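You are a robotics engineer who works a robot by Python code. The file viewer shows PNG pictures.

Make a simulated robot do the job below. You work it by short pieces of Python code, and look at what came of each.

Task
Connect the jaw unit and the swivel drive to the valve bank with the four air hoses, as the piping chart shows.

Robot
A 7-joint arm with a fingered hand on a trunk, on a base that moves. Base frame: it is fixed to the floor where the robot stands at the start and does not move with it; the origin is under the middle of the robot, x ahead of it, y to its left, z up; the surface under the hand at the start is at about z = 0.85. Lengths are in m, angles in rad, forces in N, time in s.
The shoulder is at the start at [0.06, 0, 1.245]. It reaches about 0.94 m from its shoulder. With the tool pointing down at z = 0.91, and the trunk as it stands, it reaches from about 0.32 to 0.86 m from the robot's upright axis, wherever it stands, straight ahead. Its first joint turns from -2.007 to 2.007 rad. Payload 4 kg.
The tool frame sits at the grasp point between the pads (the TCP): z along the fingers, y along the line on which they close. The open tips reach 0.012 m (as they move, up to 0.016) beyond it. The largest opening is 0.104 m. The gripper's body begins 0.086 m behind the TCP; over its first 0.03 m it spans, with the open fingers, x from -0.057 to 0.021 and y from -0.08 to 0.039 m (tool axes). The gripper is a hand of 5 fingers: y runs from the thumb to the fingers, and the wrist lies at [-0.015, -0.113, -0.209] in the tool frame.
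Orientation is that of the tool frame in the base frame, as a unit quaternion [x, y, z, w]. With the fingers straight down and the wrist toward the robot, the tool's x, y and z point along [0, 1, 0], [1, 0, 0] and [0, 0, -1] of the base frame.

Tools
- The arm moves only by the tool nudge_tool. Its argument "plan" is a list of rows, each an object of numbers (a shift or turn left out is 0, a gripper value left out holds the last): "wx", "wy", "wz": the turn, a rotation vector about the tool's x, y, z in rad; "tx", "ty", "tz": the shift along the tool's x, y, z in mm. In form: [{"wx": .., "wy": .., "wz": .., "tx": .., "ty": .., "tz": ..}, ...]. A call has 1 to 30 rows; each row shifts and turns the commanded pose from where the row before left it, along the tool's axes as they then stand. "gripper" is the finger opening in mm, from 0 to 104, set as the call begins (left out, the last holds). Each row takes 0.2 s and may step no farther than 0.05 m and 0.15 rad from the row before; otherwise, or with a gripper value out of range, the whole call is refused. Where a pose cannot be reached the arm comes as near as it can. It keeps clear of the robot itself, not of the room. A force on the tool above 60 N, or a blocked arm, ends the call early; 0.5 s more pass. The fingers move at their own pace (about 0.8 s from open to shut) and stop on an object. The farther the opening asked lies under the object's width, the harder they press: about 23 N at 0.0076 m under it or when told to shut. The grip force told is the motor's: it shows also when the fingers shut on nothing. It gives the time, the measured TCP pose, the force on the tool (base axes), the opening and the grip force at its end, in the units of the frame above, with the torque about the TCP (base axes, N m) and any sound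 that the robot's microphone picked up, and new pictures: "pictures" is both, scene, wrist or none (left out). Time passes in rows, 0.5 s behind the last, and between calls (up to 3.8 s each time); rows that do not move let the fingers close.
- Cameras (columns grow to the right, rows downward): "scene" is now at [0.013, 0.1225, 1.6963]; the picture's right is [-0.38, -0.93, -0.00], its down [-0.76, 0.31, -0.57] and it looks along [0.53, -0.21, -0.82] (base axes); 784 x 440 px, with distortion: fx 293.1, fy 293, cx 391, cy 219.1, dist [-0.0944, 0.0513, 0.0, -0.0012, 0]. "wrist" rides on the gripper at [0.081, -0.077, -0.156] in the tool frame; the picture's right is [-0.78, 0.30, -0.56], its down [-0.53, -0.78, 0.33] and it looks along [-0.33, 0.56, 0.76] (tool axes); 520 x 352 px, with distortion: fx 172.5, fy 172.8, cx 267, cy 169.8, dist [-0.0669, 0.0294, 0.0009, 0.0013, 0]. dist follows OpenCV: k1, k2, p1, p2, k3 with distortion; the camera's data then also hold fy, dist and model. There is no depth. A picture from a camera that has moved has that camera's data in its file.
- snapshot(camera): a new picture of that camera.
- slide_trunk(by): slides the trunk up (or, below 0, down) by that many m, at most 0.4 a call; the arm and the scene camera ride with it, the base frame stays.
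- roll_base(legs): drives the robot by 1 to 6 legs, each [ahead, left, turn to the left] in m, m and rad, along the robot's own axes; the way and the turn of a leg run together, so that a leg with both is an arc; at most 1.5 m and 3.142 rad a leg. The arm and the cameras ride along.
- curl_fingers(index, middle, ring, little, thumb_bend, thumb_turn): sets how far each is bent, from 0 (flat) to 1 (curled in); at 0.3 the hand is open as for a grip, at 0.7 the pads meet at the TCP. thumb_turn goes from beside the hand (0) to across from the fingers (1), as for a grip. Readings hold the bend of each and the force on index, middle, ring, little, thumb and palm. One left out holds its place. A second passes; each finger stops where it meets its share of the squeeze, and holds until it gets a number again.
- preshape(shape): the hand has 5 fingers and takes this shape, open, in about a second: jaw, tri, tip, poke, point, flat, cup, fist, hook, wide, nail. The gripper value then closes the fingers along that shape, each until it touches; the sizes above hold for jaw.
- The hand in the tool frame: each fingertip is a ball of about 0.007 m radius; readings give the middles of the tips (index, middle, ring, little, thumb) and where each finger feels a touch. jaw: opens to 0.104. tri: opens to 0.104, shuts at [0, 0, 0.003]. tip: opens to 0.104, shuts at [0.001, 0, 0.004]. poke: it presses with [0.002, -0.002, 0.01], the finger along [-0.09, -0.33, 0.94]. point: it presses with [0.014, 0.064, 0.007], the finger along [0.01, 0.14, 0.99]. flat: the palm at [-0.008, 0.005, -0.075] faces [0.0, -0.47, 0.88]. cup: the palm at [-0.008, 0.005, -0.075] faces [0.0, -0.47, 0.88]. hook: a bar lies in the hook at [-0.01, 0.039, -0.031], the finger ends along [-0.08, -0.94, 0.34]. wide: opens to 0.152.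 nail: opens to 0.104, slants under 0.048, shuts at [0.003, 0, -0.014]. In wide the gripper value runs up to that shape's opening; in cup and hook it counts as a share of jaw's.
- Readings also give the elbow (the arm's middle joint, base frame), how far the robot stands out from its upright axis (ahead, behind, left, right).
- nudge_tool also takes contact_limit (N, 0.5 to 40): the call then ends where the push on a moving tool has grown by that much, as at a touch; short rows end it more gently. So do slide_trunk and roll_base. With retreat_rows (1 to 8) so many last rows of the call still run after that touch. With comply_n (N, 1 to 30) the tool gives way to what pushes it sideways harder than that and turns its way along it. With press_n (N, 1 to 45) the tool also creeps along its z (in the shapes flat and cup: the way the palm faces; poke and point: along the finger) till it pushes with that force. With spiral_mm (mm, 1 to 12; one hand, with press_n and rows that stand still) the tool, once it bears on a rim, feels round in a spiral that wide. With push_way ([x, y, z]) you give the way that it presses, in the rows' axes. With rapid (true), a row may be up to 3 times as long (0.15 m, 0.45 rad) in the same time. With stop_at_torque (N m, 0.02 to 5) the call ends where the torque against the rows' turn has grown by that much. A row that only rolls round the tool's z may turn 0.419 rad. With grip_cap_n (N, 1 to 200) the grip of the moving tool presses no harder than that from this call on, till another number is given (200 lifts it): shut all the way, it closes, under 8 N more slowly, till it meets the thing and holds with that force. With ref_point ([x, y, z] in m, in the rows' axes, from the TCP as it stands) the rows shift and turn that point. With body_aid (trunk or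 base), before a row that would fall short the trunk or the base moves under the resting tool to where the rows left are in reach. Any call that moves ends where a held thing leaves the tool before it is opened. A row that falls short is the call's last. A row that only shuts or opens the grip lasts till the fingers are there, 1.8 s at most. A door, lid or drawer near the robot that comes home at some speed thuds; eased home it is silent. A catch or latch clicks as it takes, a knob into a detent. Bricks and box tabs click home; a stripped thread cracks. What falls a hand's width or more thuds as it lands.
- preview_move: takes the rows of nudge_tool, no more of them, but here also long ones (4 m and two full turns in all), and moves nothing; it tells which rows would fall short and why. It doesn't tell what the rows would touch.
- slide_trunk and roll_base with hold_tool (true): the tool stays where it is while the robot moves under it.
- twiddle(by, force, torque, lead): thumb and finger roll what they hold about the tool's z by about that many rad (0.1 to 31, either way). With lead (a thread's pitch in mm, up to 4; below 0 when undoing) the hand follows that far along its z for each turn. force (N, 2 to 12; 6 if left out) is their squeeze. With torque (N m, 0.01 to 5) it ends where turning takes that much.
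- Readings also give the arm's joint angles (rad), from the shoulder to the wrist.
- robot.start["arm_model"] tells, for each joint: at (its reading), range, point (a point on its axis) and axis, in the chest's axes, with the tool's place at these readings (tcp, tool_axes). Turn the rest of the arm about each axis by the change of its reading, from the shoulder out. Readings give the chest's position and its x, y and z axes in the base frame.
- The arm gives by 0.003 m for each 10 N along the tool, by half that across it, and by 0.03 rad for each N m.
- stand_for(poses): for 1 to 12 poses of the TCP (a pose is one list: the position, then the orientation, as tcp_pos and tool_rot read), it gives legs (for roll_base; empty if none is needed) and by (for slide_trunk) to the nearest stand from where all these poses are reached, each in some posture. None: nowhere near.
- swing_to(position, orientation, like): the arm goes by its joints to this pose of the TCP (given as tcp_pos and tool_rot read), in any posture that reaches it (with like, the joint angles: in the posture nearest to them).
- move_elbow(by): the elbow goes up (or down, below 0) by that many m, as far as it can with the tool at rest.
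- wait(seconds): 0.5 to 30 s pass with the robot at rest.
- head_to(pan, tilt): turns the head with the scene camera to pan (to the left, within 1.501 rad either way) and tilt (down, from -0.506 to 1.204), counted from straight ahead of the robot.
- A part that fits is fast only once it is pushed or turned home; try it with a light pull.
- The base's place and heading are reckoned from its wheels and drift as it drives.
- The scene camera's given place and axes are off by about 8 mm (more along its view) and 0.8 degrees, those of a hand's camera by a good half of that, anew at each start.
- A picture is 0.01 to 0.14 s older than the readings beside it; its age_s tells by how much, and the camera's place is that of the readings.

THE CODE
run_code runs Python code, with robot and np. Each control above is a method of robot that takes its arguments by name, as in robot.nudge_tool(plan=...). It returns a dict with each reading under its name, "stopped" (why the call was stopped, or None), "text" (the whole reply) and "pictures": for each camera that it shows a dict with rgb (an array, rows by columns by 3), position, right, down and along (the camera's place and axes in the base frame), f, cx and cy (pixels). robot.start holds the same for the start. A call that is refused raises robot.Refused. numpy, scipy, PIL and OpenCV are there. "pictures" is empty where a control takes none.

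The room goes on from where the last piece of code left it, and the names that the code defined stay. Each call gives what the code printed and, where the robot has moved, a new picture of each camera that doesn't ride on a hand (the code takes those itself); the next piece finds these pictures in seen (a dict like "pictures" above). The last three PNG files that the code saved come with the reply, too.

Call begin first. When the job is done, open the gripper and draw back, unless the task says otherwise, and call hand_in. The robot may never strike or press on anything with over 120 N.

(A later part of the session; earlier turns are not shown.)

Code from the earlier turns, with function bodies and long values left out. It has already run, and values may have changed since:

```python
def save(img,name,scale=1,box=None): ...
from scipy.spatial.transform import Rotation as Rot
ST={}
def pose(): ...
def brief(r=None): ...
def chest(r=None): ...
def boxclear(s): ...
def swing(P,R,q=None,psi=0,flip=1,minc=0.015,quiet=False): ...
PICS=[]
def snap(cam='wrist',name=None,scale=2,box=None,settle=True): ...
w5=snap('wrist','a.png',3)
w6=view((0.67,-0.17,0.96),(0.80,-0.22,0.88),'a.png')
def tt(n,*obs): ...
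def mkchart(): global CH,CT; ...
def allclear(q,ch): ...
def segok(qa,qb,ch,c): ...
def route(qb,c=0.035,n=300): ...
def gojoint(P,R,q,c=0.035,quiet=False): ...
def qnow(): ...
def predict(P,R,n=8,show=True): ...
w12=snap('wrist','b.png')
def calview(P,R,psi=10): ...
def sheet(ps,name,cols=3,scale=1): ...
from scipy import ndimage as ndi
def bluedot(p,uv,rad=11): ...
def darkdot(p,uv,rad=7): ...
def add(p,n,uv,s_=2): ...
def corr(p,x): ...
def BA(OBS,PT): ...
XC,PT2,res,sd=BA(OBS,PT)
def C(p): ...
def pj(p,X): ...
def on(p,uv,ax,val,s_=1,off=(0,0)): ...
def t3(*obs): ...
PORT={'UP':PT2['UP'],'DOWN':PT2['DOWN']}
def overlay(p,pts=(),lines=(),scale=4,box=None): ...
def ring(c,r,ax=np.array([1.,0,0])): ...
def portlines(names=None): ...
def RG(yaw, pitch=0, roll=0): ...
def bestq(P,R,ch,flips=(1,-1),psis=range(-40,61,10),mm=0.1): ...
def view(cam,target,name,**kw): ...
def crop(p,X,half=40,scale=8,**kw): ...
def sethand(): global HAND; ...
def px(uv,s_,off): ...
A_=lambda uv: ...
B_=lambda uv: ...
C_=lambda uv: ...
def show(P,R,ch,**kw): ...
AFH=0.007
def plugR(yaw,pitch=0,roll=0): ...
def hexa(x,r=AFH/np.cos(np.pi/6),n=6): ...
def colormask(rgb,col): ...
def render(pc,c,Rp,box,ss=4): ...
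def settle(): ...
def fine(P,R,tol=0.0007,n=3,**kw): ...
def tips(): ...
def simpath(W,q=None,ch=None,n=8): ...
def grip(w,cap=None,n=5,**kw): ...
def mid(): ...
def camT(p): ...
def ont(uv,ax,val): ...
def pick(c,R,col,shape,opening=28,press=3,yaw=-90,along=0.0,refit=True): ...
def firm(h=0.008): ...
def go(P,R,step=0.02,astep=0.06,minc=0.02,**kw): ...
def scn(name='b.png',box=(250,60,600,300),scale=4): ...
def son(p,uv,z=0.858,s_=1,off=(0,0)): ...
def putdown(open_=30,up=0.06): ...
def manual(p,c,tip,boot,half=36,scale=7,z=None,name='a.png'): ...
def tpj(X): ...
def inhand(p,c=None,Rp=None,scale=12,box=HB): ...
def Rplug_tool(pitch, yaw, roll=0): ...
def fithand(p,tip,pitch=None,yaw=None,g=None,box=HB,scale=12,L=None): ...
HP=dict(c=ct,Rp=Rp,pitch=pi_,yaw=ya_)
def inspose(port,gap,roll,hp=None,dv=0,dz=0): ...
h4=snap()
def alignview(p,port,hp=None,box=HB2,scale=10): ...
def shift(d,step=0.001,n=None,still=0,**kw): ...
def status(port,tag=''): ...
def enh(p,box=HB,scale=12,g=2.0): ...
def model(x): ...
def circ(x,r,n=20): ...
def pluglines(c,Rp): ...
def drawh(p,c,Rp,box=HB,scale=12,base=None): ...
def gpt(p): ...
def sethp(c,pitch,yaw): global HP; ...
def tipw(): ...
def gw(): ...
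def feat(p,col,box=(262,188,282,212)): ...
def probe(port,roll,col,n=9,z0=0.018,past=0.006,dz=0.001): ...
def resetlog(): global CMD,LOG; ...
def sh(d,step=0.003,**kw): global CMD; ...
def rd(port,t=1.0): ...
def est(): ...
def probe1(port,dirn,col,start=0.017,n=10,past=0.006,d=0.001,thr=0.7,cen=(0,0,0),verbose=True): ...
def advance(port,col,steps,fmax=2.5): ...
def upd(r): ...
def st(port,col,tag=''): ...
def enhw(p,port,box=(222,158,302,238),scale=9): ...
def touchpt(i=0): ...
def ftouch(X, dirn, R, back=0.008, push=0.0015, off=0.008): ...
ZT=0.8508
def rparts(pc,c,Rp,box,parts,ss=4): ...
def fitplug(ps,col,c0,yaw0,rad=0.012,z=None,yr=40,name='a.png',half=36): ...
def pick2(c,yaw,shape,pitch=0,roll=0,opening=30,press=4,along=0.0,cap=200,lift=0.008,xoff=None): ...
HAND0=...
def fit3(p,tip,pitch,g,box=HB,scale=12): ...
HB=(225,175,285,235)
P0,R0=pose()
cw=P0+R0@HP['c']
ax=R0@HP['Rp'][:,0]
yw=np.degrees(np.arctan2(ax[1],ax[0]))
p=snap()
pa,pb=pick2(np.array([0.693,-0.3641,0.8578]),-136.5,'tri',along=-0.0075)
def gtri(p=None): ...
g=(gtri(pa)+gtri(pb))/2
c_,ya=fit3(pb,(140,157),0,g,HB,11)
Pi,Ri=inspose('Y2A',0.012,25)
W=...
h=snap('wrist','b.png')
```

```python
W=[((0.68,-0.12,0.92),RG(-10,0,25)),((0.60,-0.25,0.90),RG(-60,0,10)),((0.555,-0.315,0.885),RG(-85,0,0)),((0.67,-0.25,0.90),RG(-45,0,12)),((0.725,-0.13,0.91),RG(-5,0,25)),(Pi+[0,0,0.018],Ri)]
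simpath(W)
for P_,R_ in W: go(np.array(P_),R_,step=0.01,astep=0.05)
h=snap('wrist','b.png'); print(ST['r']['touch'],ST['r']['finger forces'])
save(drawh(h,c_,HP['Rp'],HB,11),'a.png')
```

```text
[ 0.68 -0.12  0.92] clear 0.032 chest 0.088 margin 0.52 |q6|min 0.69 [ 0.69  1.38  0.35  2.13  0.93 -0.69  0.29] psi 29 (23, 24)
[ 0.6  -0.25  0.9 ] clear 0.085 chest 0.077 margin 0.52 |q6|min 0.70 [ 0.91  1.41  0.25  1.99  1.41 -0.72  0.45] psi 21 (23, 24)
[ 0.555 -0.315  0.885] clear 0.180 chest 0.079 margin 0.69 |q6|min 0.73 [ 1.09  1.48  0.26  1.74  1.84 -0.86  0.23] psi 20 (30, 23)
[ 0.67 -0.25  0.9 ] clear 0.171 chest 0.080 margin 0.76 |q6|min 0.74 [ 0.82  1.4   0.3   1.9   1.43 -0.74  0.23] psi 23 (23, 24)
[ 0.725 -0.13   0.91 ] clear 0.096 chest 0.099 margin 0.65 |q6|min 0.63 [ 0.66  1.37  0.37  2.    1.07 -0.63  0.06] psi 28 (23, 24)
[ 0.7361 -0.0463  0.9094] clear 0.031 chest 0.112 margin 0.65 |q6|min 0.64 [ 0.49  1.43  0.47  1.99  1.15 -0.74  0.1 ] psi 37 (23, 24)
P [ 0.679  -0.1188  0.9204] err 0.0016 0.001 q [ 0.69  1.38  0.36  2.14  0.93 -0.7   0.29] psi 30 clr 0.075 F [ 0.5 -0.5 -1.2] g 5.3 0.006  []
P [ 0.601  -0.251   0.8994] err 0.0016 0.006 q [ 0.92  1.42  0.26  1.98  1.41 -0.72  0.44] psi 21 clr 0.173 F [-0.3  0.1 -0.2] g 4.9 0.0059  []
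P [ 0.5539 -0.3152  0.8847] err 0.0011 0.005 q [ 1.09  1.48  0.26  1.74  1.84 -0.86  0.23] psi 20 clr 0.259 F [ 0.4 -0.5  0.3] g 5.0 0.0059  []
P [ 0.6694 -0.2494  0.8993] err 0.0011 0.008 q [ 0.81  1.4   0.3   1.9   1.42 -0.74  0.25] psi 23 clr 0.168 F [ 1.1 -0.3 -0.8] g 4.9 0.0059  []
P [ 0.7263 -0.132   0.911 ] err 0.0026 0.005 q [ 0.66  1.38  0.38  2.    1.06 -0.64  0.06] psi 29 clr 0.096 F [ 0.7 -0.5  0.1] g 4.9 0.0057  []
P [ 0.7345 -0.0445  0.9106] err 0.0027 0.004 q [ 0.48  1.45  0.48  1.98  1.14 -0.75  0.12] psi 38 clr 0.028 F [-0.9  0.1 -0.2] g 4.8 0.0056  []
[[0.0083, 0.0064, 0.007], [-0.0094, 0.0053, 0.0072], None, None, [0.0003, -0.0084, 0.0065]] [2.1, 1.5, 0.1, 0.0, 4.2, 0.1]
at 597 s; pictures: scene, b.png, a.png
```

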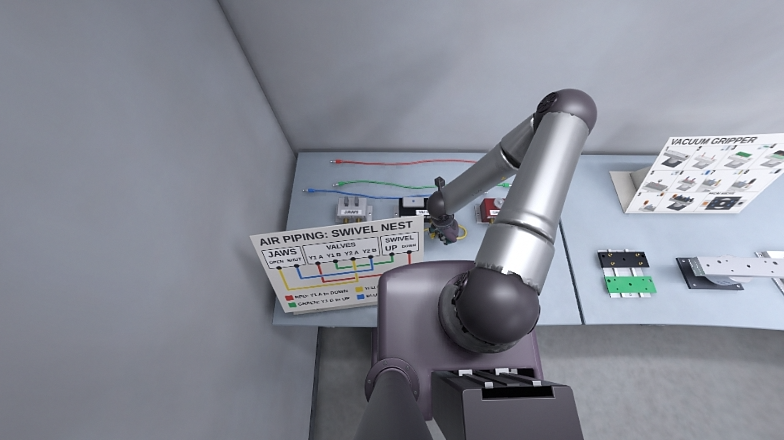

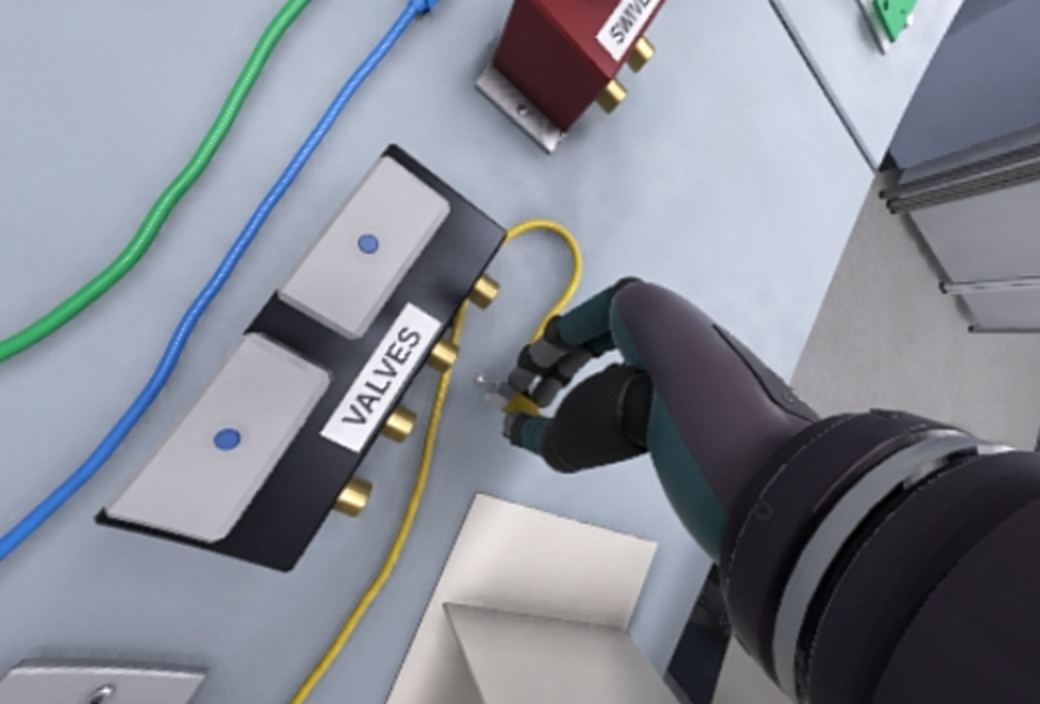

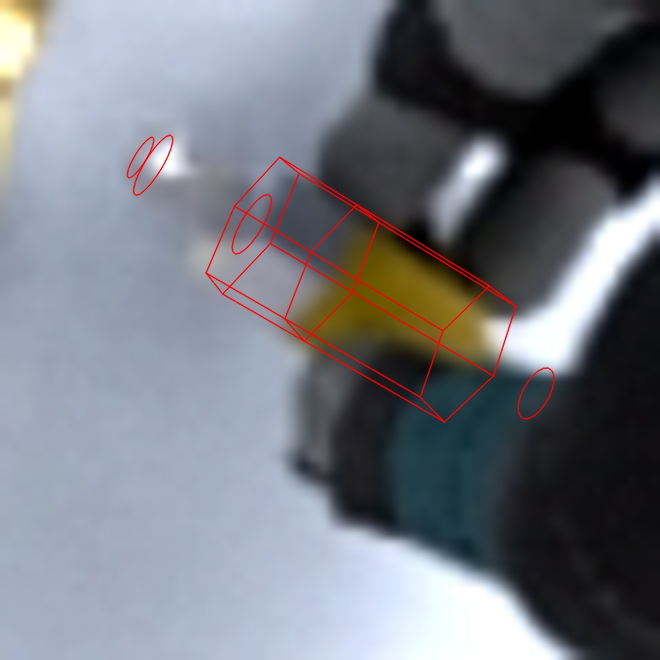

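```python
def feat(p,col,box=(250,188,275,212)):
    m=colormask(p['rgb'],col)[box[1]:box[3],box[0]:box[2]]; m=np.clip((m-0.4)/0.4,0,1)+1e-9; cy,cx=ndi.center_of_mass(m); return np.array([cx+box[0],cy+box[1],m.sum()])
resetlog(); rd('Y2A'); sh([0.003,0,0]); rd('Y2A'); print(est())
z=probe1('Y2A',(0,0,1),'yellow',start=0.017,past=0.005,thr=0.6); print(z)
h=snap(); save(drawh(h,c_,HP['Rp'],HB,11),'a.png')
```

```text
[-0.0094  0.0024  0.0186]
STOP stopped in row 1: the held thing left the tool; the commanded pose is 
  11.3 (raw 15.4) F 0.02 [259.42 200.74  80.58]
  10.3 (raw 15.7) F 0.16 [259.37 200.89  72.21]
  9.3 (raw 14.0) F 0.33 [259.9  201.14  79.63]
  8.3 (raw 13.5) F 0.22 [251.72 207.07  41.53]
  12.9 (raw 13.6) F 0.21 [254.29 207.16  85.63]
  11.9 (raw 12.1) F -0.21 [255.54 206.92 105.11]
  10.9 (raw 10.6) F 0.09 [255.38 207.33  93.88]
  9.9 (raw 9.2) F 0.07 [256.36 207.13 108.5 ]
  8.9 (raw 8.7) F -0.07 [257.16 206.85 121.46]
  7.9 (raw 8.5) F 0.16 [257.63 207.01 117.19]
0.008255305047676614
at 628 s; pictures: scene, a.png
```

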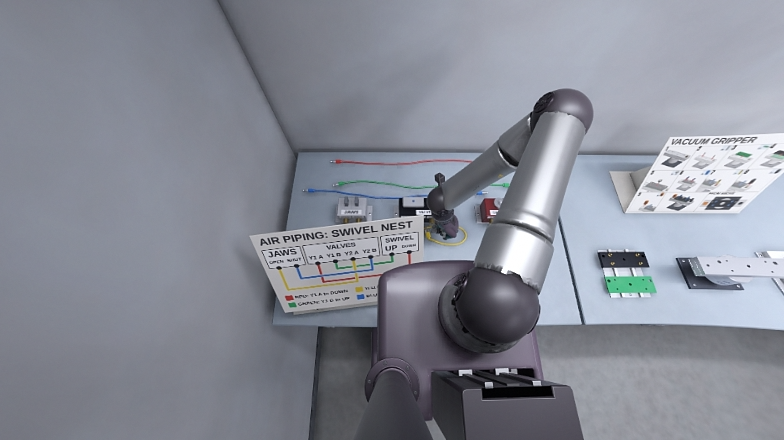

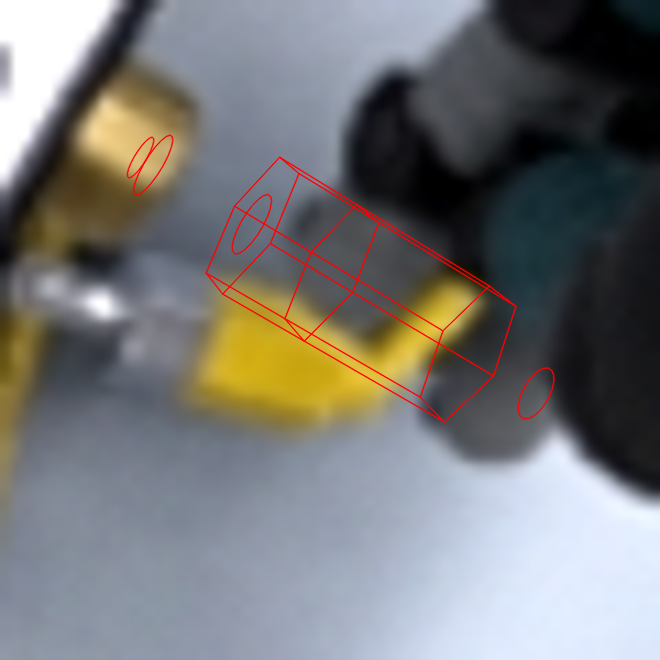

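```python
shift([-0.012,0,0],step=0.004); shift([0,0,0.03],step=0.008); grip(30); sethand()
P0,R0=pose(); go(np.array([0.80,-0.12,1.02]),RG(0,5,15))
pre=[snap()]
r=upd(robot.roll_base(legs=[[0.052,0.05,0]])); settle(); print(chest(),ST['r']['robot x, y, heading'],ST['r']['trunk travel left (down, up)'],r['stopped']); brief()
p=snap('wrist','a.png')
```

```text
P [ 0.7994 -0.1203  1.0196] err 0.0008 0.006 q [ 0.53  1.12  0.54  1.94  1.65 -0.88 -0.46] psi 30 clr 0.108 F [0.1 0.2 0.4] g 0.0 0.0109  []
(array([0.4299, 0.0003, 1.407 ]), array([[ 1.    , -0.0084,  0.0016],
       [ 0.0084,  1.    ,  0.0001],
       [-0.0016, -0.0001,  1.    ]])) [0.396, -0.166, -0.379] [-0.987, 0.003] None
t 646.2 P [ 0.8505 -0.0687  1.0204] x [ 1.    0.02 -0.09] z [-0.09  0.26 -0.96] F [-1.8 -0.7 -0.4] w 0.0109 g 0.0 stop None
   q [0.529, 1.122, 0.541, 1.937, 1.653, -0.878, -0.463] elbow [ 0.76  -0.155  1.558] ff [0.1, 0.1, 0.1, 0.0, 0.0, 0.0] {'mean force': [-0.22, -0.11, -0.26]}
at 648 s; pictures: scene, a.png
```

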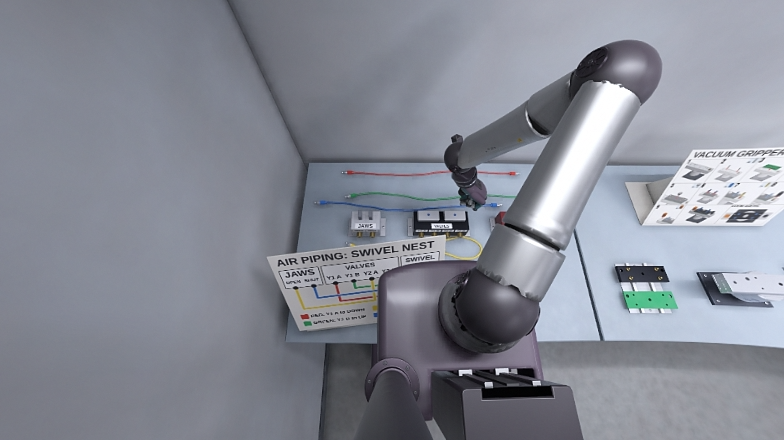

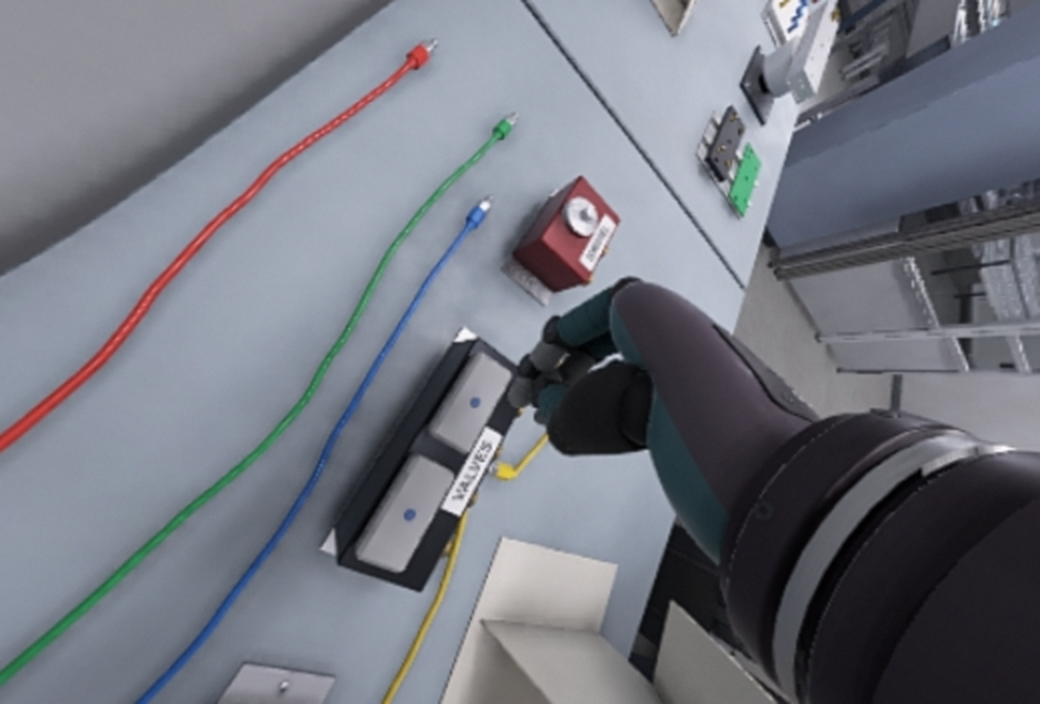

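```python
print(ST['r']['fingertips'],ST['r']['bend'])
r=upd(robot.preshape(shape='jaw')); print(r['fingertips'],r['bend'])
r=upd(robot.preshape(shape='tri')); grip(30); print(ST['r']['fingertips'],ST['r']['gripper_width']); sethand()
REG=[]
for P_,R_ in [((0.80,-0.05,1.0),RG(0,0,15)),((0.82,-0.16,1.0),RG(30,0,0)),((0.80,-0.10,1.0),RG(-40,0,0)),((0.80,0.06,1.0),RG(-20,0,0)),((0.79,0.18,1.0),RG(0,0,10))]:
    go(np.array(P_),R_); REG.append(snap())
save(np.vstack([np.hstack([overlay(p,lines=portlines(),scale=2,box=(0,0,330,352)) for p in REG[k:k+2]]) for k in (0,3)]),'a.png')
for p in REG:
    for n in ('d1','d2'):
        uv=pj(p,PT2[n])[0]; g_=bluedot(p,uv)
        if g_ is not None: print(p['id'],n,((on(p,g_,2,PT2[n][2])-PT2[n])*1000).round(1))
```

```text
[[0.0071, -0.0003, -0.0017], [-0.0105, -0.004, -0.0071], [-0.0249, -0.0067, -0.0554], [-0.0359, -0.0077, -0.0613], [0.001, 0.0148, -0.0093]] [0.74, 0.76, 0.95, 0.96, 0.79, 1.0]
[[0.007, 0.0576, 0.0024], [-0.0111, 0.0572, 0.0037], [-0.0273, 0.0514, 0.0023], [-0.0427, 0.0498, -0.0146], [0.0005, -0.0568, 0.0032]] [0.31, 0.32, 0.36, 0.39, 0.33, 0.97]
[[0.0089, 0.0223, 0.0041], [-0.0092, 0.0222, 0.0039], [-0.025, -0.0075, -0.0556], [-0.036, -0.0078, -0.0621], [0.0002, -0.0235, 0.0032]] 0.0306
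P [ 0.8009 -0.0513  0.9987] err 0.0021 0.005 q [ 0.48  1.16  0.47  2.11  1.36 -0.82 -0.05] psi 29 clr 0.060 F [-0.9 -0.5 -0.7] g 0.1 0.0306  []
P [ 0.8187 -0.1584  0.9993] err 0.0021 0.010 q [ 0.53  1.16  0.24  2.15  0.72 -0.89 -0.1 ] psi 15 clr 0.065 F [ 0.2 -0.5  0.2] g 0.0 0.0306  []
P [ 0.7985 -0.1013  0.9998] err 0.0020 0.007 q [ 0.48  1.24  0.51  1.86  1.88 -1.13  0.12] psi 31 clr 0.125 F [0.2 1.7 0.7] g 0.0 0.0306  []
P [0.8014 0.0617 0.9984] err 0.0028 0.006 q [ 0.11  1.31  0.65  1.84  1.86 -1.25  0.22] psi 41 clr 0.087 F [-0.1 -0.1 -0.2] g 0.0 0.0306  []
P [0.789  0.181  0.9994] err 0.0015 0.009 q [-0.07  1.32  0.75  1.85  1.74 -1.18  0.16] psi 47 clr 0.077 F [0.6 0.3 0.2] g 0.0 0.0306  []
152 d1 [0.9 1.6 0. ]
152 d2 [1.2 1.7 0. ]
153 d2 [0.3 1.3 0. ]
154 d1 [ 2.4 -0.4  0. ]
154 d2 [2.7 0.8 0. ]
155 d1 [0.1 2.3 0. ]
155 d2 [0.5 2.5 0. ]
156 d1 [0.7 1.  0. ]
156 d2 [1.4 1.6 0. ]
at 670 s; pictures: scene, a.png
```

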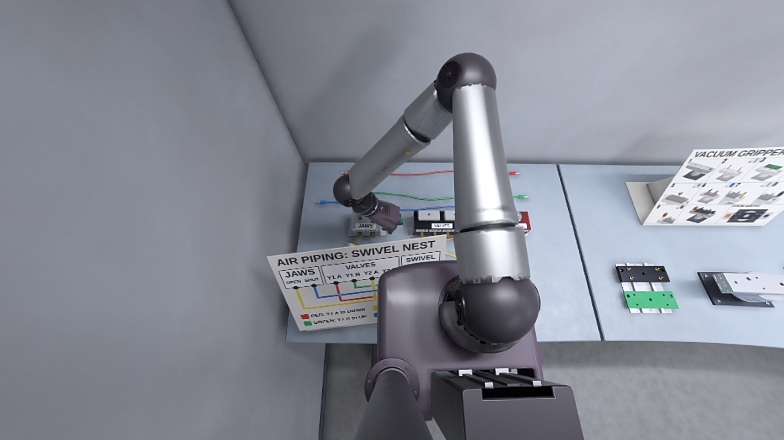

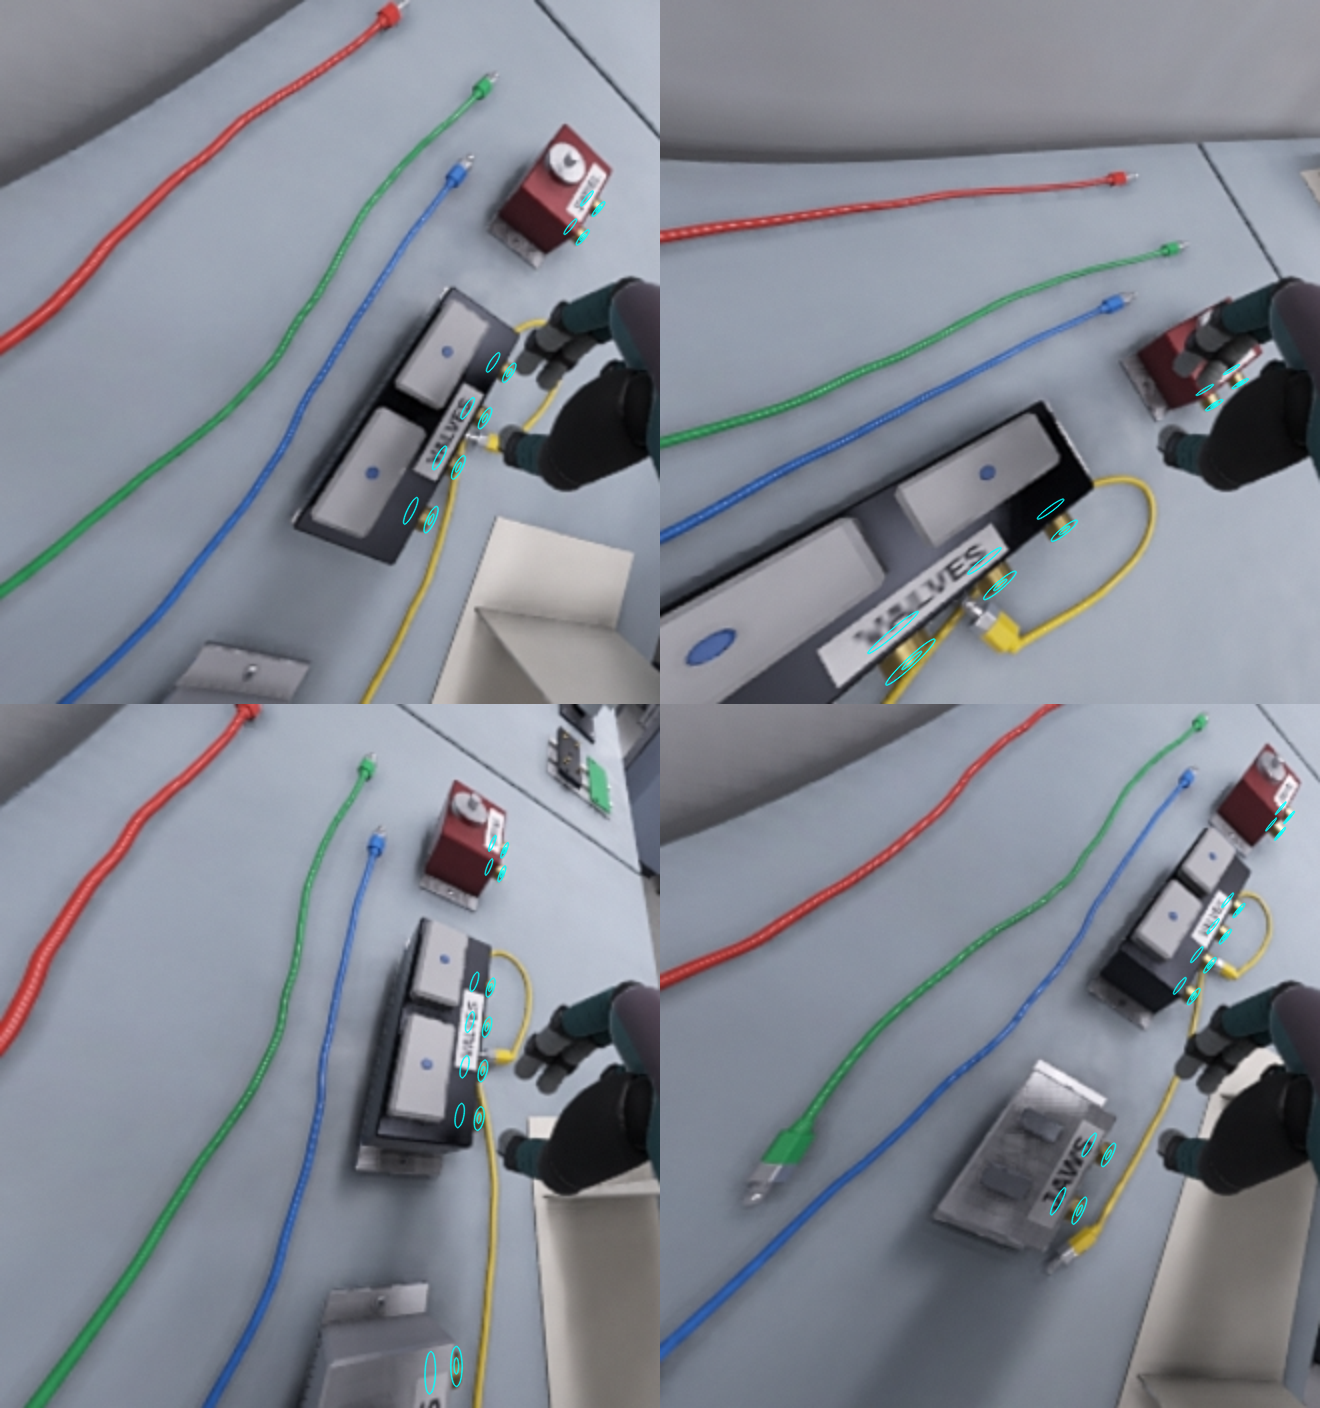

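```python
for nm,a,b in [('L1',(386,167),(553,412)),('L2',(462,238),(633,461)),('L3',(444,270),(614,499)),('L4',(360,199),(527,447)),('R1',(470,77),(623,293)),('R2',(526,154),(694,354)),('R3',(509,176),(677,384))]:
    print(nm,*t3((h4,px(a,2,(0,0))),(PICS[130],px(b,3,(0,0)))))
print('shaft',*t3((w5,px((678,457),3,(0,0))),(w6,px((401,382),2,(0,0))),(PICS[12],(735-520,491-352))))
print('shaft base',*t3((w5,px((655,443),3,(0,0))),(w6,px((383,376),2,(0,0)))))
SH=np.array([0.0011,0.0014,0])
for k in PORT: PORT[k]=PORT[k]+SH+[-0.0005,0,0.0003]
for k in PT2: PT2[k]=PT2[k]+SH
sheet([overlay(w6,scale=7,box=(150,150,230,220)),overlay(w12,scale=7,box=(140,175,220,245))],'a.png',2)
```

```text
L1 [0.8557 0.253  0.9409] [-0.7 -0.1  0.5 -0. ]
L2 [0.8319 0.2524 0.9397] [-1.4 -0.5  1.   0.2]
L3 [0.8319 0.2638 0.9414] [-2.2 -0.6  1.5  0.2]
L4 [0.8558 0.2625 0.9381] [-1.7 -0.1  1.1 -0.1]
R1 [0.8557 0.2174 0.9424] [-2.2 -0.9  1.6  0.4]
R2 [0.8314 0.2174 0.9414] [-1.7 -0.8  1.3  0.5]
R3 [0.8317 0.2279 0.9414] [-1.6 -0.7  1.2  0.4]
shaft [ 0.8404 -0.2785  0.9389] [ 0.6 -2.1 -0.7 -0.5  0.9 -1.7]
shaft base [ 0.8414 -0.2816  0.9293] [-0.1 -0.   0.1  0. ]
at 670 s; pictures: a.png
```

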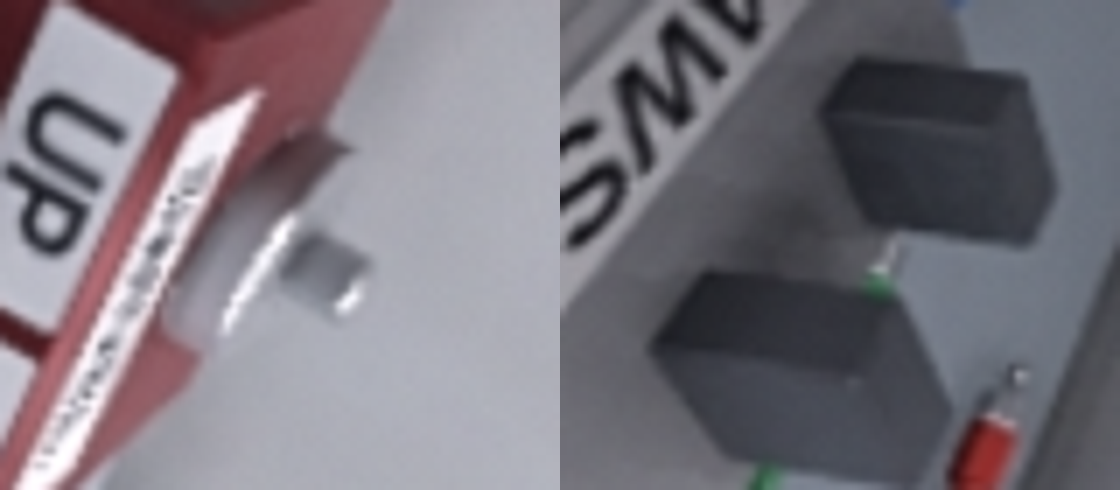

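```python
ANV={'jaw':np.array([0.845,0.224,0.941]),'shaft':np.array([0.8418,-0.2785,0.939])}
upd(robot.preshape(shape='tip')); grip(50); sethand()
Rt=RG(0,0,5)
f=np.array(ST['r']['fingertips'][0]); go(ANV['jaw']+[0,0,0.045]-Rt@f,Rt)
print('jaw',ftouch(ANV['jaw'],(0,0,1),Rt,back=0.006))
shift([0,0,0.05],step=0.015); pj1=snap()
go(np.array([0.84,-0.05,1.02]),Rt); go(ANV['shaft']+[0,0,0.045]-Rt@f,Rt); pj2=snap()
print('shaft',ftouch(ANV['shaft'],(0,0,1),Rt,back=0.006))
shift([0,0,0.03],step=0.015)
bl=lambda c:[c+np.array([[a*0.012,b*0.0052,0] for a,b in((1,1),(1,-1),(-1,-1),(-1,1),(1,1))])]
sheet([crop(pj1,ANV['jaw'],35,8,lines=bl(ANV['jaw']))[0],crop(pj2,ANV['shaft'],35,8,lines=[ring(ANV['shaft'],0.005,np.array([0,0,1.]))])[0]],'a.png',2)
```

```text
P [0.8442 0.2539 0.9935] err 0.0024 0.006 q [-0.26  1.43  0.78  1.47  1.86 -1.36 -0.01] psi 48 clr 0.112 F [-0.3 -0.  -0.2] g 0.1 0.0487  []
P [0.8468 0.2558 0.9624] err 0.0022 0.003 q [-0.29  1.5   0.75  1.4   1.83 -1.34 -0.01] psi 48 clr 0.109 F [-0.   0.1  0.3] g 0.1 0.0487  []
   touch [ 3.6 -1.5  3.9] tipc [ 0.6  0.5 11.9] F [ 0.1 -0.1  1.8]
   touch None tipc [ 0.5  0.1 13.5] F [-0.  -0.6  1.3]
   touch [ 3.8 -1.5  3.3] tipc [ 0.2 -0.1 11.9] F [-0.4  0.1  3.1]
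   touch [ 3.4 -1.3  3.9] tipc [ 0.2  0.  11.7] F [-0.7  0.8  4.2]
jaw [ 0.0036 -0.0014  0.0037]
P [ 0.8391 -0.0494  1.0191] err 0.0014 0.005 q [ 0.37  1.14  0.52  2.01  1.52 -1.02 -0.11] psi 30 clr 0.096 F [ 1.   0.7 -0.5] g 0.1 0.0498  []
P [ 0.8417 -0.2489  0.9902] err 0.0020 0.004 q [ 0.7   1.16  0.29  1.86  1.29 -0.75 -0.38] psi 17 clr 0.178 F [0.5 0.4 0.5] g 0.0 0.0498  []
P [ 0.841  -0.2438  0.9607] err 0.0030 0.003 q [ 0.68  1.25  0.27  1.81  1.24 -0.75 -0.32] psi 17 clr 0.176 F [ 0.3 -0.1  0. ] g 0.0 0.0498  []
   touch None tipc [-1.8  2.7  9.2] F [-0.2  0.1  0. ]
   touch [0.4 1.  0.8] tipc [-1.7  3.1  9. ] F [-0.5 -0.4  1.2]
   touch [1.8 1.  2. ] tipc [-0.9  2.3  9.9] F [-0.5  0.4  5.4]
shaft [0.0011 0.001  0.0014]
at 702 s; pictures: scene, a.png
```

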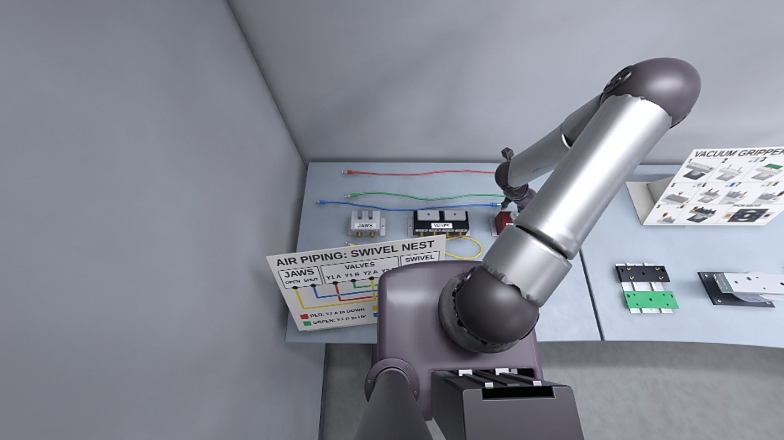

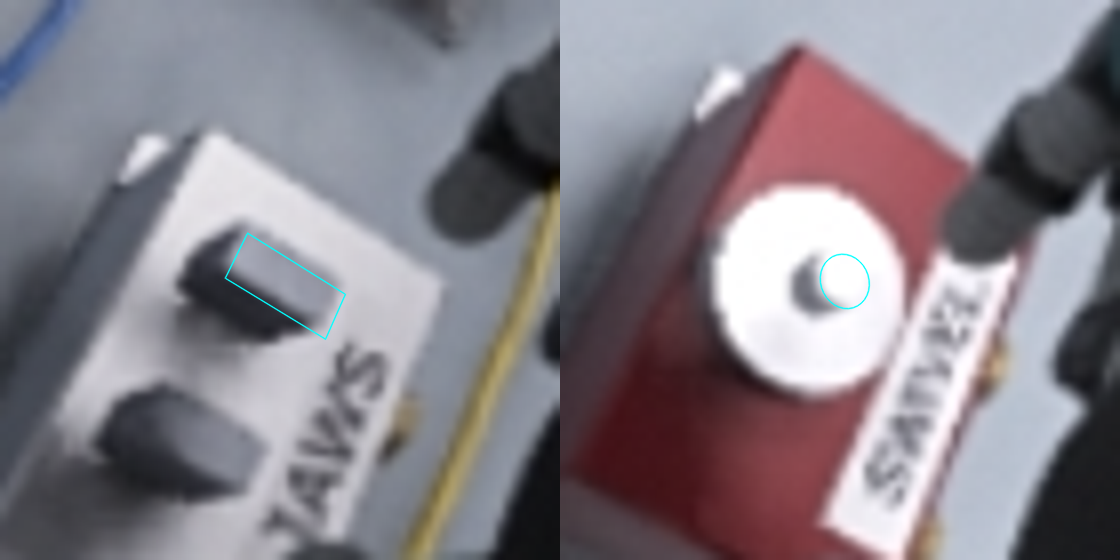

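```python
ANV={'jaw':np.array([0.847,0.2245,0.9447]),'shaft':np.array([0.8425,-0.2775,0.9405])}
upd(robot.preshape(shape='tri')); grip(30); sethand()
c0=on(REG[1],(992-660,626),2,ZT+AFH,2); print(c0)
c,y=fitplug([REG[1]],'yellow',c0,0,0.009,name='b.png')
print(show(c+[-0.004,0,0.005],RG(y,0),chest(),flips=(-1,)))
go(np.array([0.80,-0.15,1.0]),RG(0,0,0))
simpath([(c+[0,0,0.10],RG(y,0)),(c+[-0.004,0,0.03],RG(y,0)),(c+[-0.004,0,0.005],RG(y,0))])
```

```text
[ 0.7554 -0.0268  0.8578]
yellow fit [ 0.754  -0.0279  0.8578] yaw 12.2 cost -298
 c0.014 psi0 [-0.3  1.6  0.   1.9  1.3 -0.7  0.5] (23, 9) box0.004|
P [ 0.8003 -0.1494  1.0002] err 0.0007 0.003 q [ 0.5   1.17  0.36  2.08  1.26 -0.98 -0.04] psi 23 clr 0.068 F [ 0.  -0.3  0.4] g 0.1 0.0311  []
[ 0.754  -0.0279  0.9578] clear 0.000 chest 0.084 margin 0.51 |q6|min 1.00 [ 0.22  1.4   0.44  2.14  1.16 -1.18  0.24] psi 36 (23, 9)
[ 0.75   -0.0279  0.8878] clear 0.004 chest 0.086 margin 0.53 |q6|min 1.16 [ 0.18  1.6   0.37  1.97  1.07 -1.16  0.28] psi 36 (23, 9)
[ 0.75   -0.0279  0.8628] clear 0.014 chest 0.096 margin 0.69 |q6|min 1.15 [ 0.17  1.66  0.36  1.9   1.05 -1.15  0.28] psi 36 (23, 9)
at 707 s; pictures: scene, b.png
```

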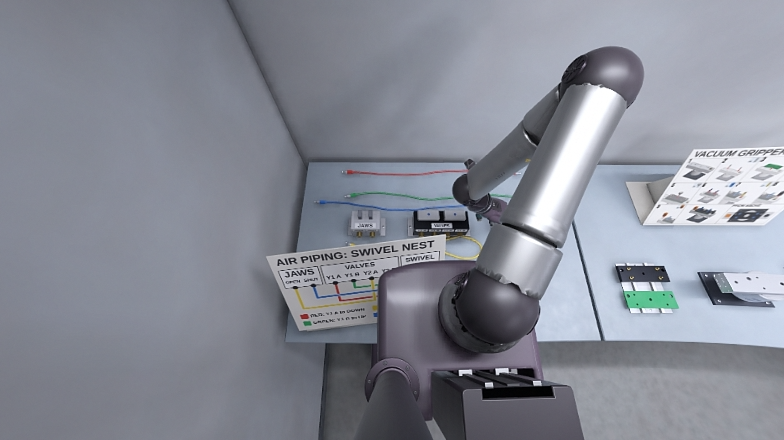

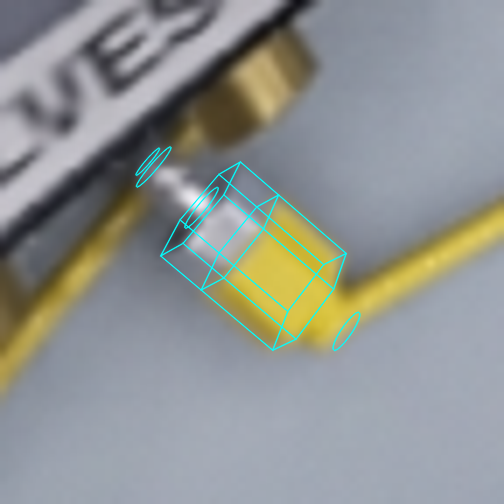

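```python
upd(robot.preshape(shape='nail')); grip(28); sethand()
Rn=RG(8,22); cc=c+[-0.002,0,0]
simpath([(cc+[0,0,0.10],Rn),(cc+[0,0,-0.012],Rn)])
go(cc+[0,0,0.09],Rn); go(cc+[-0.005,0,0.02],Rn,step=0.01)
pick(cc,Rn,'yellow','nail',yaw=8,refit=False); firm()
W=[((0.74,-0.04,0.93),Rn),((0.72,-0.10,1.10),RG(-40,22)),((0.63,-0.17,1.10),RG(-75,22)),((0.57,-0.24,0.98),RG(-75,22)),((0.60,-0.30,0.92),RG(-60,22)),((0.69,-0.29,0.88),RG(-20,22))]
simpath(W)
```

```text
[ 0.752  -0.0279  0.9578] clear 0.058 chest 0.133 margin 0.59 |q6|min 1.00 [ 0.22  1.39  0.5   1.9   1.67 -1.2  -0.36] psi 36 (21, 24)
[ 0.752  -0.0279  0.8458] clear 0.081 chest 0.093 margin 0.78 |q6|min 1.13 [ 0.16  1.69  0.41  1.62  1.58 -1.13 -0.35] psi 36 (17, 24)
P [ 0.7534 -0.0292  0.9475] err 0.0019 0.006 q [ 0.23  1.42  0.48  1.88  1.64 -1.19 -0.35] psi 36 clr 0.080 F [0.3 0.2 0.9] g 0.1 0.0276  []
P [ 0.7455 -0.0255  0.8787] err 0.0030 0.006 q [ 0.17  1.61  0.42  1.72  1.59 -1.15 -0.32] psi 36 clr 0.083 F [-0.1  0.4  0.4] g 0.1 0.0276  []
t 726.9 P [ 0.7434 -0.0281  0.8461] x [ 0.92  0.13 -0.37] z [-0.37 -0.05 -0.93] F [-2.7 -0.7 -0.1] w 0.0278 g 0.0 stop stopped in row 8: the force on the tool changed by as much as was asked; the commanded pose now lies on the row's line, as far along as the tool got
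   q [0.168, 1.693, 0.408, 1.641, 1.553, -1.134, -0.312] elbow [ 0.83  -0.055  1.363] ff [1.0, 0.0, 0.0, 0.1, 0.0, 2.3] {'touch': [[0.0057, 0.0167, -0.0065], None, None, None, None], "joints allow a turn about the tool's z of": [4.538, -3.316], 'stopped in row 8': "the force on the tool changed by as much as was asked; the commanded pose now lies on the row's line, as far along as the tool got"}
down [ 0.7535 -0.0483  0.8568  0.7477 -0.0056  0.8587] [[0.0066, 0.0173, -0.0065], None, None, None, None]
shut [ 0.7536 -0.0399  0.8561  0.7482 -0.0133  0.8586] 0.0122 [7.3, 0.1, 0.1, 0.0, 4.6, 3.7] [[0.0049, 0.0092, -0.0107], None, None, None, [0.0038, -0.009, -0.0142]]
firm 10.3 [8.7, 0.1, 0.0, 0.0, 7.8, 0.1] [[0.0026, 0.007, -0.0133], None, None, None, [0.0041, -0.0083, -0.0134]] [0.0034, 0.011, -0.0144] [0.0032, -0.0136, -0.0148]
[ 0.74 -0.04  0.93] clear 0.072 chest 0.097 margin 0.77 |q6|min 1.14 [ 0.23  1.47  0.45  1.88  1.59 -1.16 -0.31] psi 35 (20, 24)
[ 0.72 -0.1   1.1 ] clear 0.075 chest 0.093 margin 0.63 |q6|min 1.17 [ 0.73  1.    0.64  2.02  2.21 -1.28 -0.37] psi 32 (28, 24)
[ 0.63 -0.17  1.1 ] clear 0.107 chest 0.021 margin 0.50 |q6|min 1.15 [ 1.13  0.93  0.52  2.09  2.36 -1.15 -0.35] psi 25 (30, 23)
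[ 0.57 -0.24  0.98] clear 0.170 chest 0.027 margin 0.54 |q6|min 0.97 [ 1.21  1.25  0.28  1.89  2.11 -0.97 -0.42] psi 18 (30, 23)
[ 0.6  -0.3   0.92] clear 0.228 chest 0.092 margin 0.76 |q6|min 0.98 [ 1.13  1.42  0.24  1.63  1.98 -0.99 -0.58] psi 17 (1, 23)
[ 0.69 -0.29  0.88] clear 0.208 chest 0.074 margin 0.87 |q6|min 0.93 [ 0.8   1.52  0.2   1.6   1.61 -0.93 -0.62] psi 15 (3, 24)
at 732 s; pictures: scene
```

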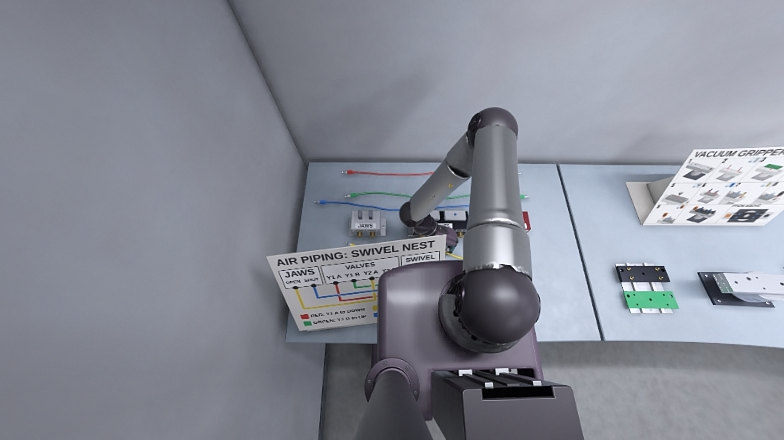

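```python
shift([-0.018,0,0],step=0.004)
W[0]=((0.728,-0.04,0.93),Rn); W[2]=((0.64,-0.19,1.08),RG(-75,22))
for P_,R_ in W: go(np.array(P_),R_,step=0.012,astep=0.05)
putdown(up=0.05); p=snap('wrist','b.png')
```

```text
P [ 0.7273 -0.0389  0.9296] err 0.0014 0.006 q [ 0.22  1.47  0.44  1.91  1.59 -1.16 -0.28] psi 35 clr 0.063 F [0.3 0.  0. ] g 10.0 0.0105  []
P [ 0.7198 -0.1025  1.0996] err 0.0025 0.011 q [ 0.74  0.99  0.65  2.02  2.22 -1.27 -0.38] psi 32 clr 0.104 F [0.1 0.1 0. ] g 9.6 0.0105  []
P [ 0.6381 -0.1899  1.0808] err 0.0021 0.006 q [ 1.12  0.98  0.49  2.01  2.34 -1.16 -0.38] psi 24 clr 0.178 F [-0.2 -0.7  0.6] g 10.4 0.0098  []
P [ 0.5721 -0.241   0.9803] err 0.0023 0.005 q [ 1.2   1.24  0.29  1.89  2.12 -0.97 -0.41] psi 19 clr 0.221 F [1.2 0.4 1.2] g 10.7 0.0098  []
P [ 0.6003 -0.2986  0.9191] err 0.0017 0.004 q [ 1.11  1.41  0.24  1.64  1.99 -0.99 -0.56] psi 17 clr 0.228 F [-0.7 -0.7  0. ] g 10.6 0.0099  []
P [ 0.6914 -0.2897  0.879 ] err 0.0018 0.002 q [ 0.8   1.51  0.2   1.6   1.62 -0.93 -0.62] psi 15 clr 0.208 F [-0.1  0.3  0.2] g 10.5 0.0093  []
at 757 s; pictures: scene, b.png
```

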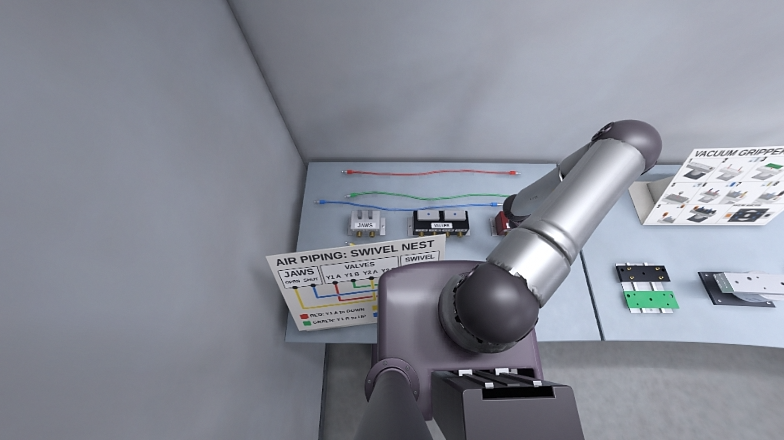

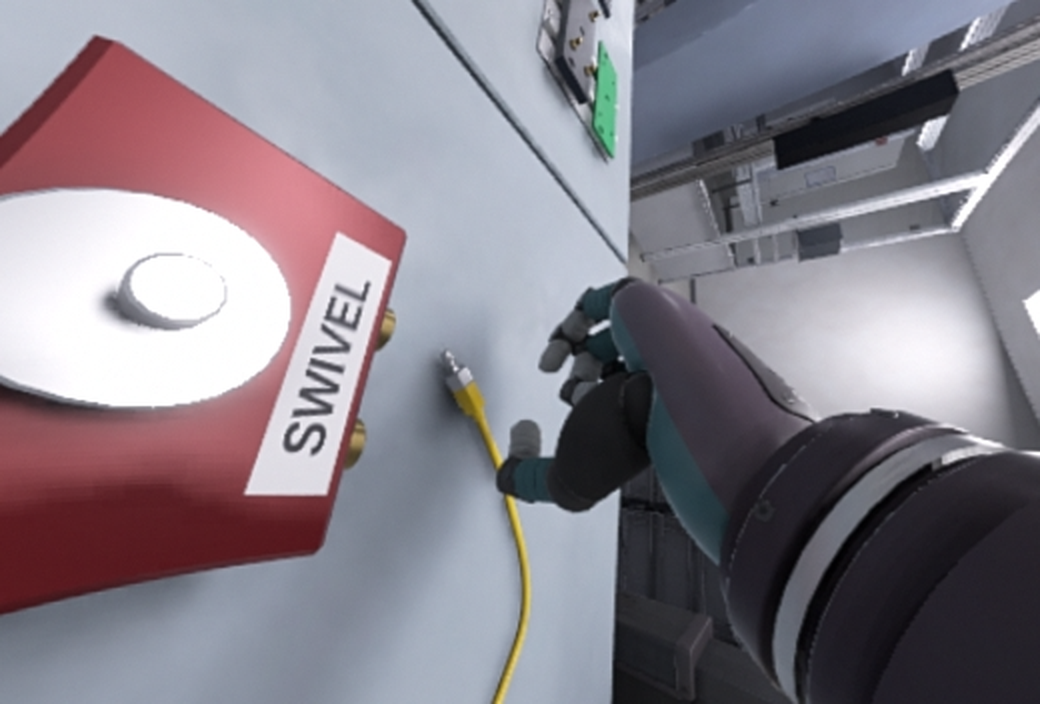

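```python
BOX=[((0.798,0.193,0.85),(0.868,0.292,0.925)),((0.83,0.215,0.85),(0.86,0.268,0.947)),((0.797,-0.112,0.85),(0.875,0.08,0.923)),((0.82,-0.105,0.85),(0.87,0.07,0.937)),((0.797,-0.328,0.85),(0.872,-0.232,0.923)),((0.825,-0.296,0.85),(0.86,-0.26,0.942))]
def bodyclear(P,R):
    s=np.array([np.r_[P+R@h[:3],h[3]] for h in HAND0]); return boxclear(s)
_go=go
def go(P,R,minb=0.002,**kw):
    P0,R0=pose(); rv=Rot.from_matrix(R0.T@R).as_rotvec()
    b=min(bodyclear(P0+(P-P0)*s_,R0@Rot.from_rotvec(rv*s_).as_matrix()) for s_ in np.linspace(0.1,1,10))
    assert b>minb,('body',b); return _go(P,R,**kw)
c0=on(p,(463,388),2,ZT+AFH,2); c,y=fitplug([p],'yellow',c0,-45,0.009,name=None)
go(c+[0,0,0.04],RG(y,0)); upd(robot.preshape(shape='tri')); grip(30); sethand()
p=snap(); c,y=fitplug([p],'yellow',c,y,0.006,yr=20,name='b.png')
```

```text
yellow fit [ 0.7057 -0.2924  0.8578] yaw -41.7 cost -232
P [ 0.7056 -0.2915  0.8984] err 0.0011 0.006 q [ 0.81  1.43  0.19  1.74  1.51 -0.83  0.02] psi 14 clr 0.198 F [ 0.1 -0.4  0.2] g 0.0 0.0305  []
yellow fit [ 0.7052 -0.2949  0.8578] yaw -37.1 cost -180
at 764 s; pictures: scene, b.png
```

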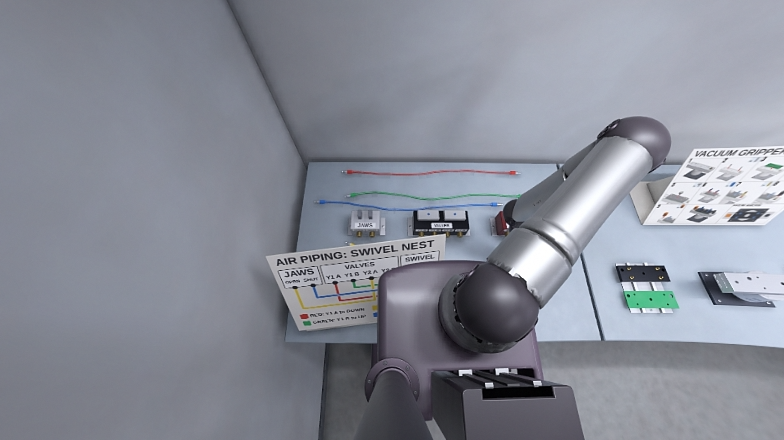

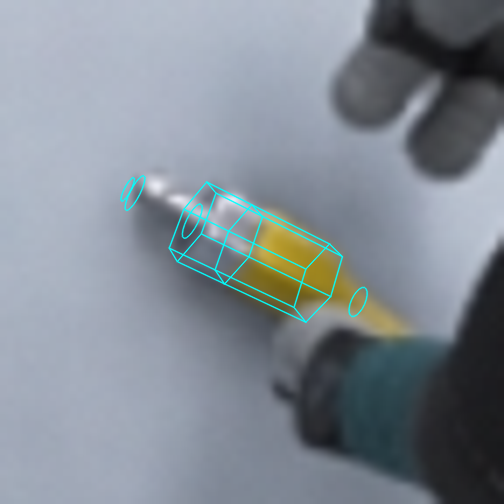

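```python
import inspect
p=snap('wrist','w.png',2)
print(pose(), qnow())
```

```text
(array([ 0.7055, -0.2915,  0.8984]), array([[ 0.7502, -0.6612,  0.0003],
       [-0.6612, -0.7502,  0.002 ],
       [-0.0011, -0.0017, -1.    ]])) [ 0.81   1.428  0.187  1.742  1.506 -0.829  0.019]
at 764 s; pictures: scene, w.png
```

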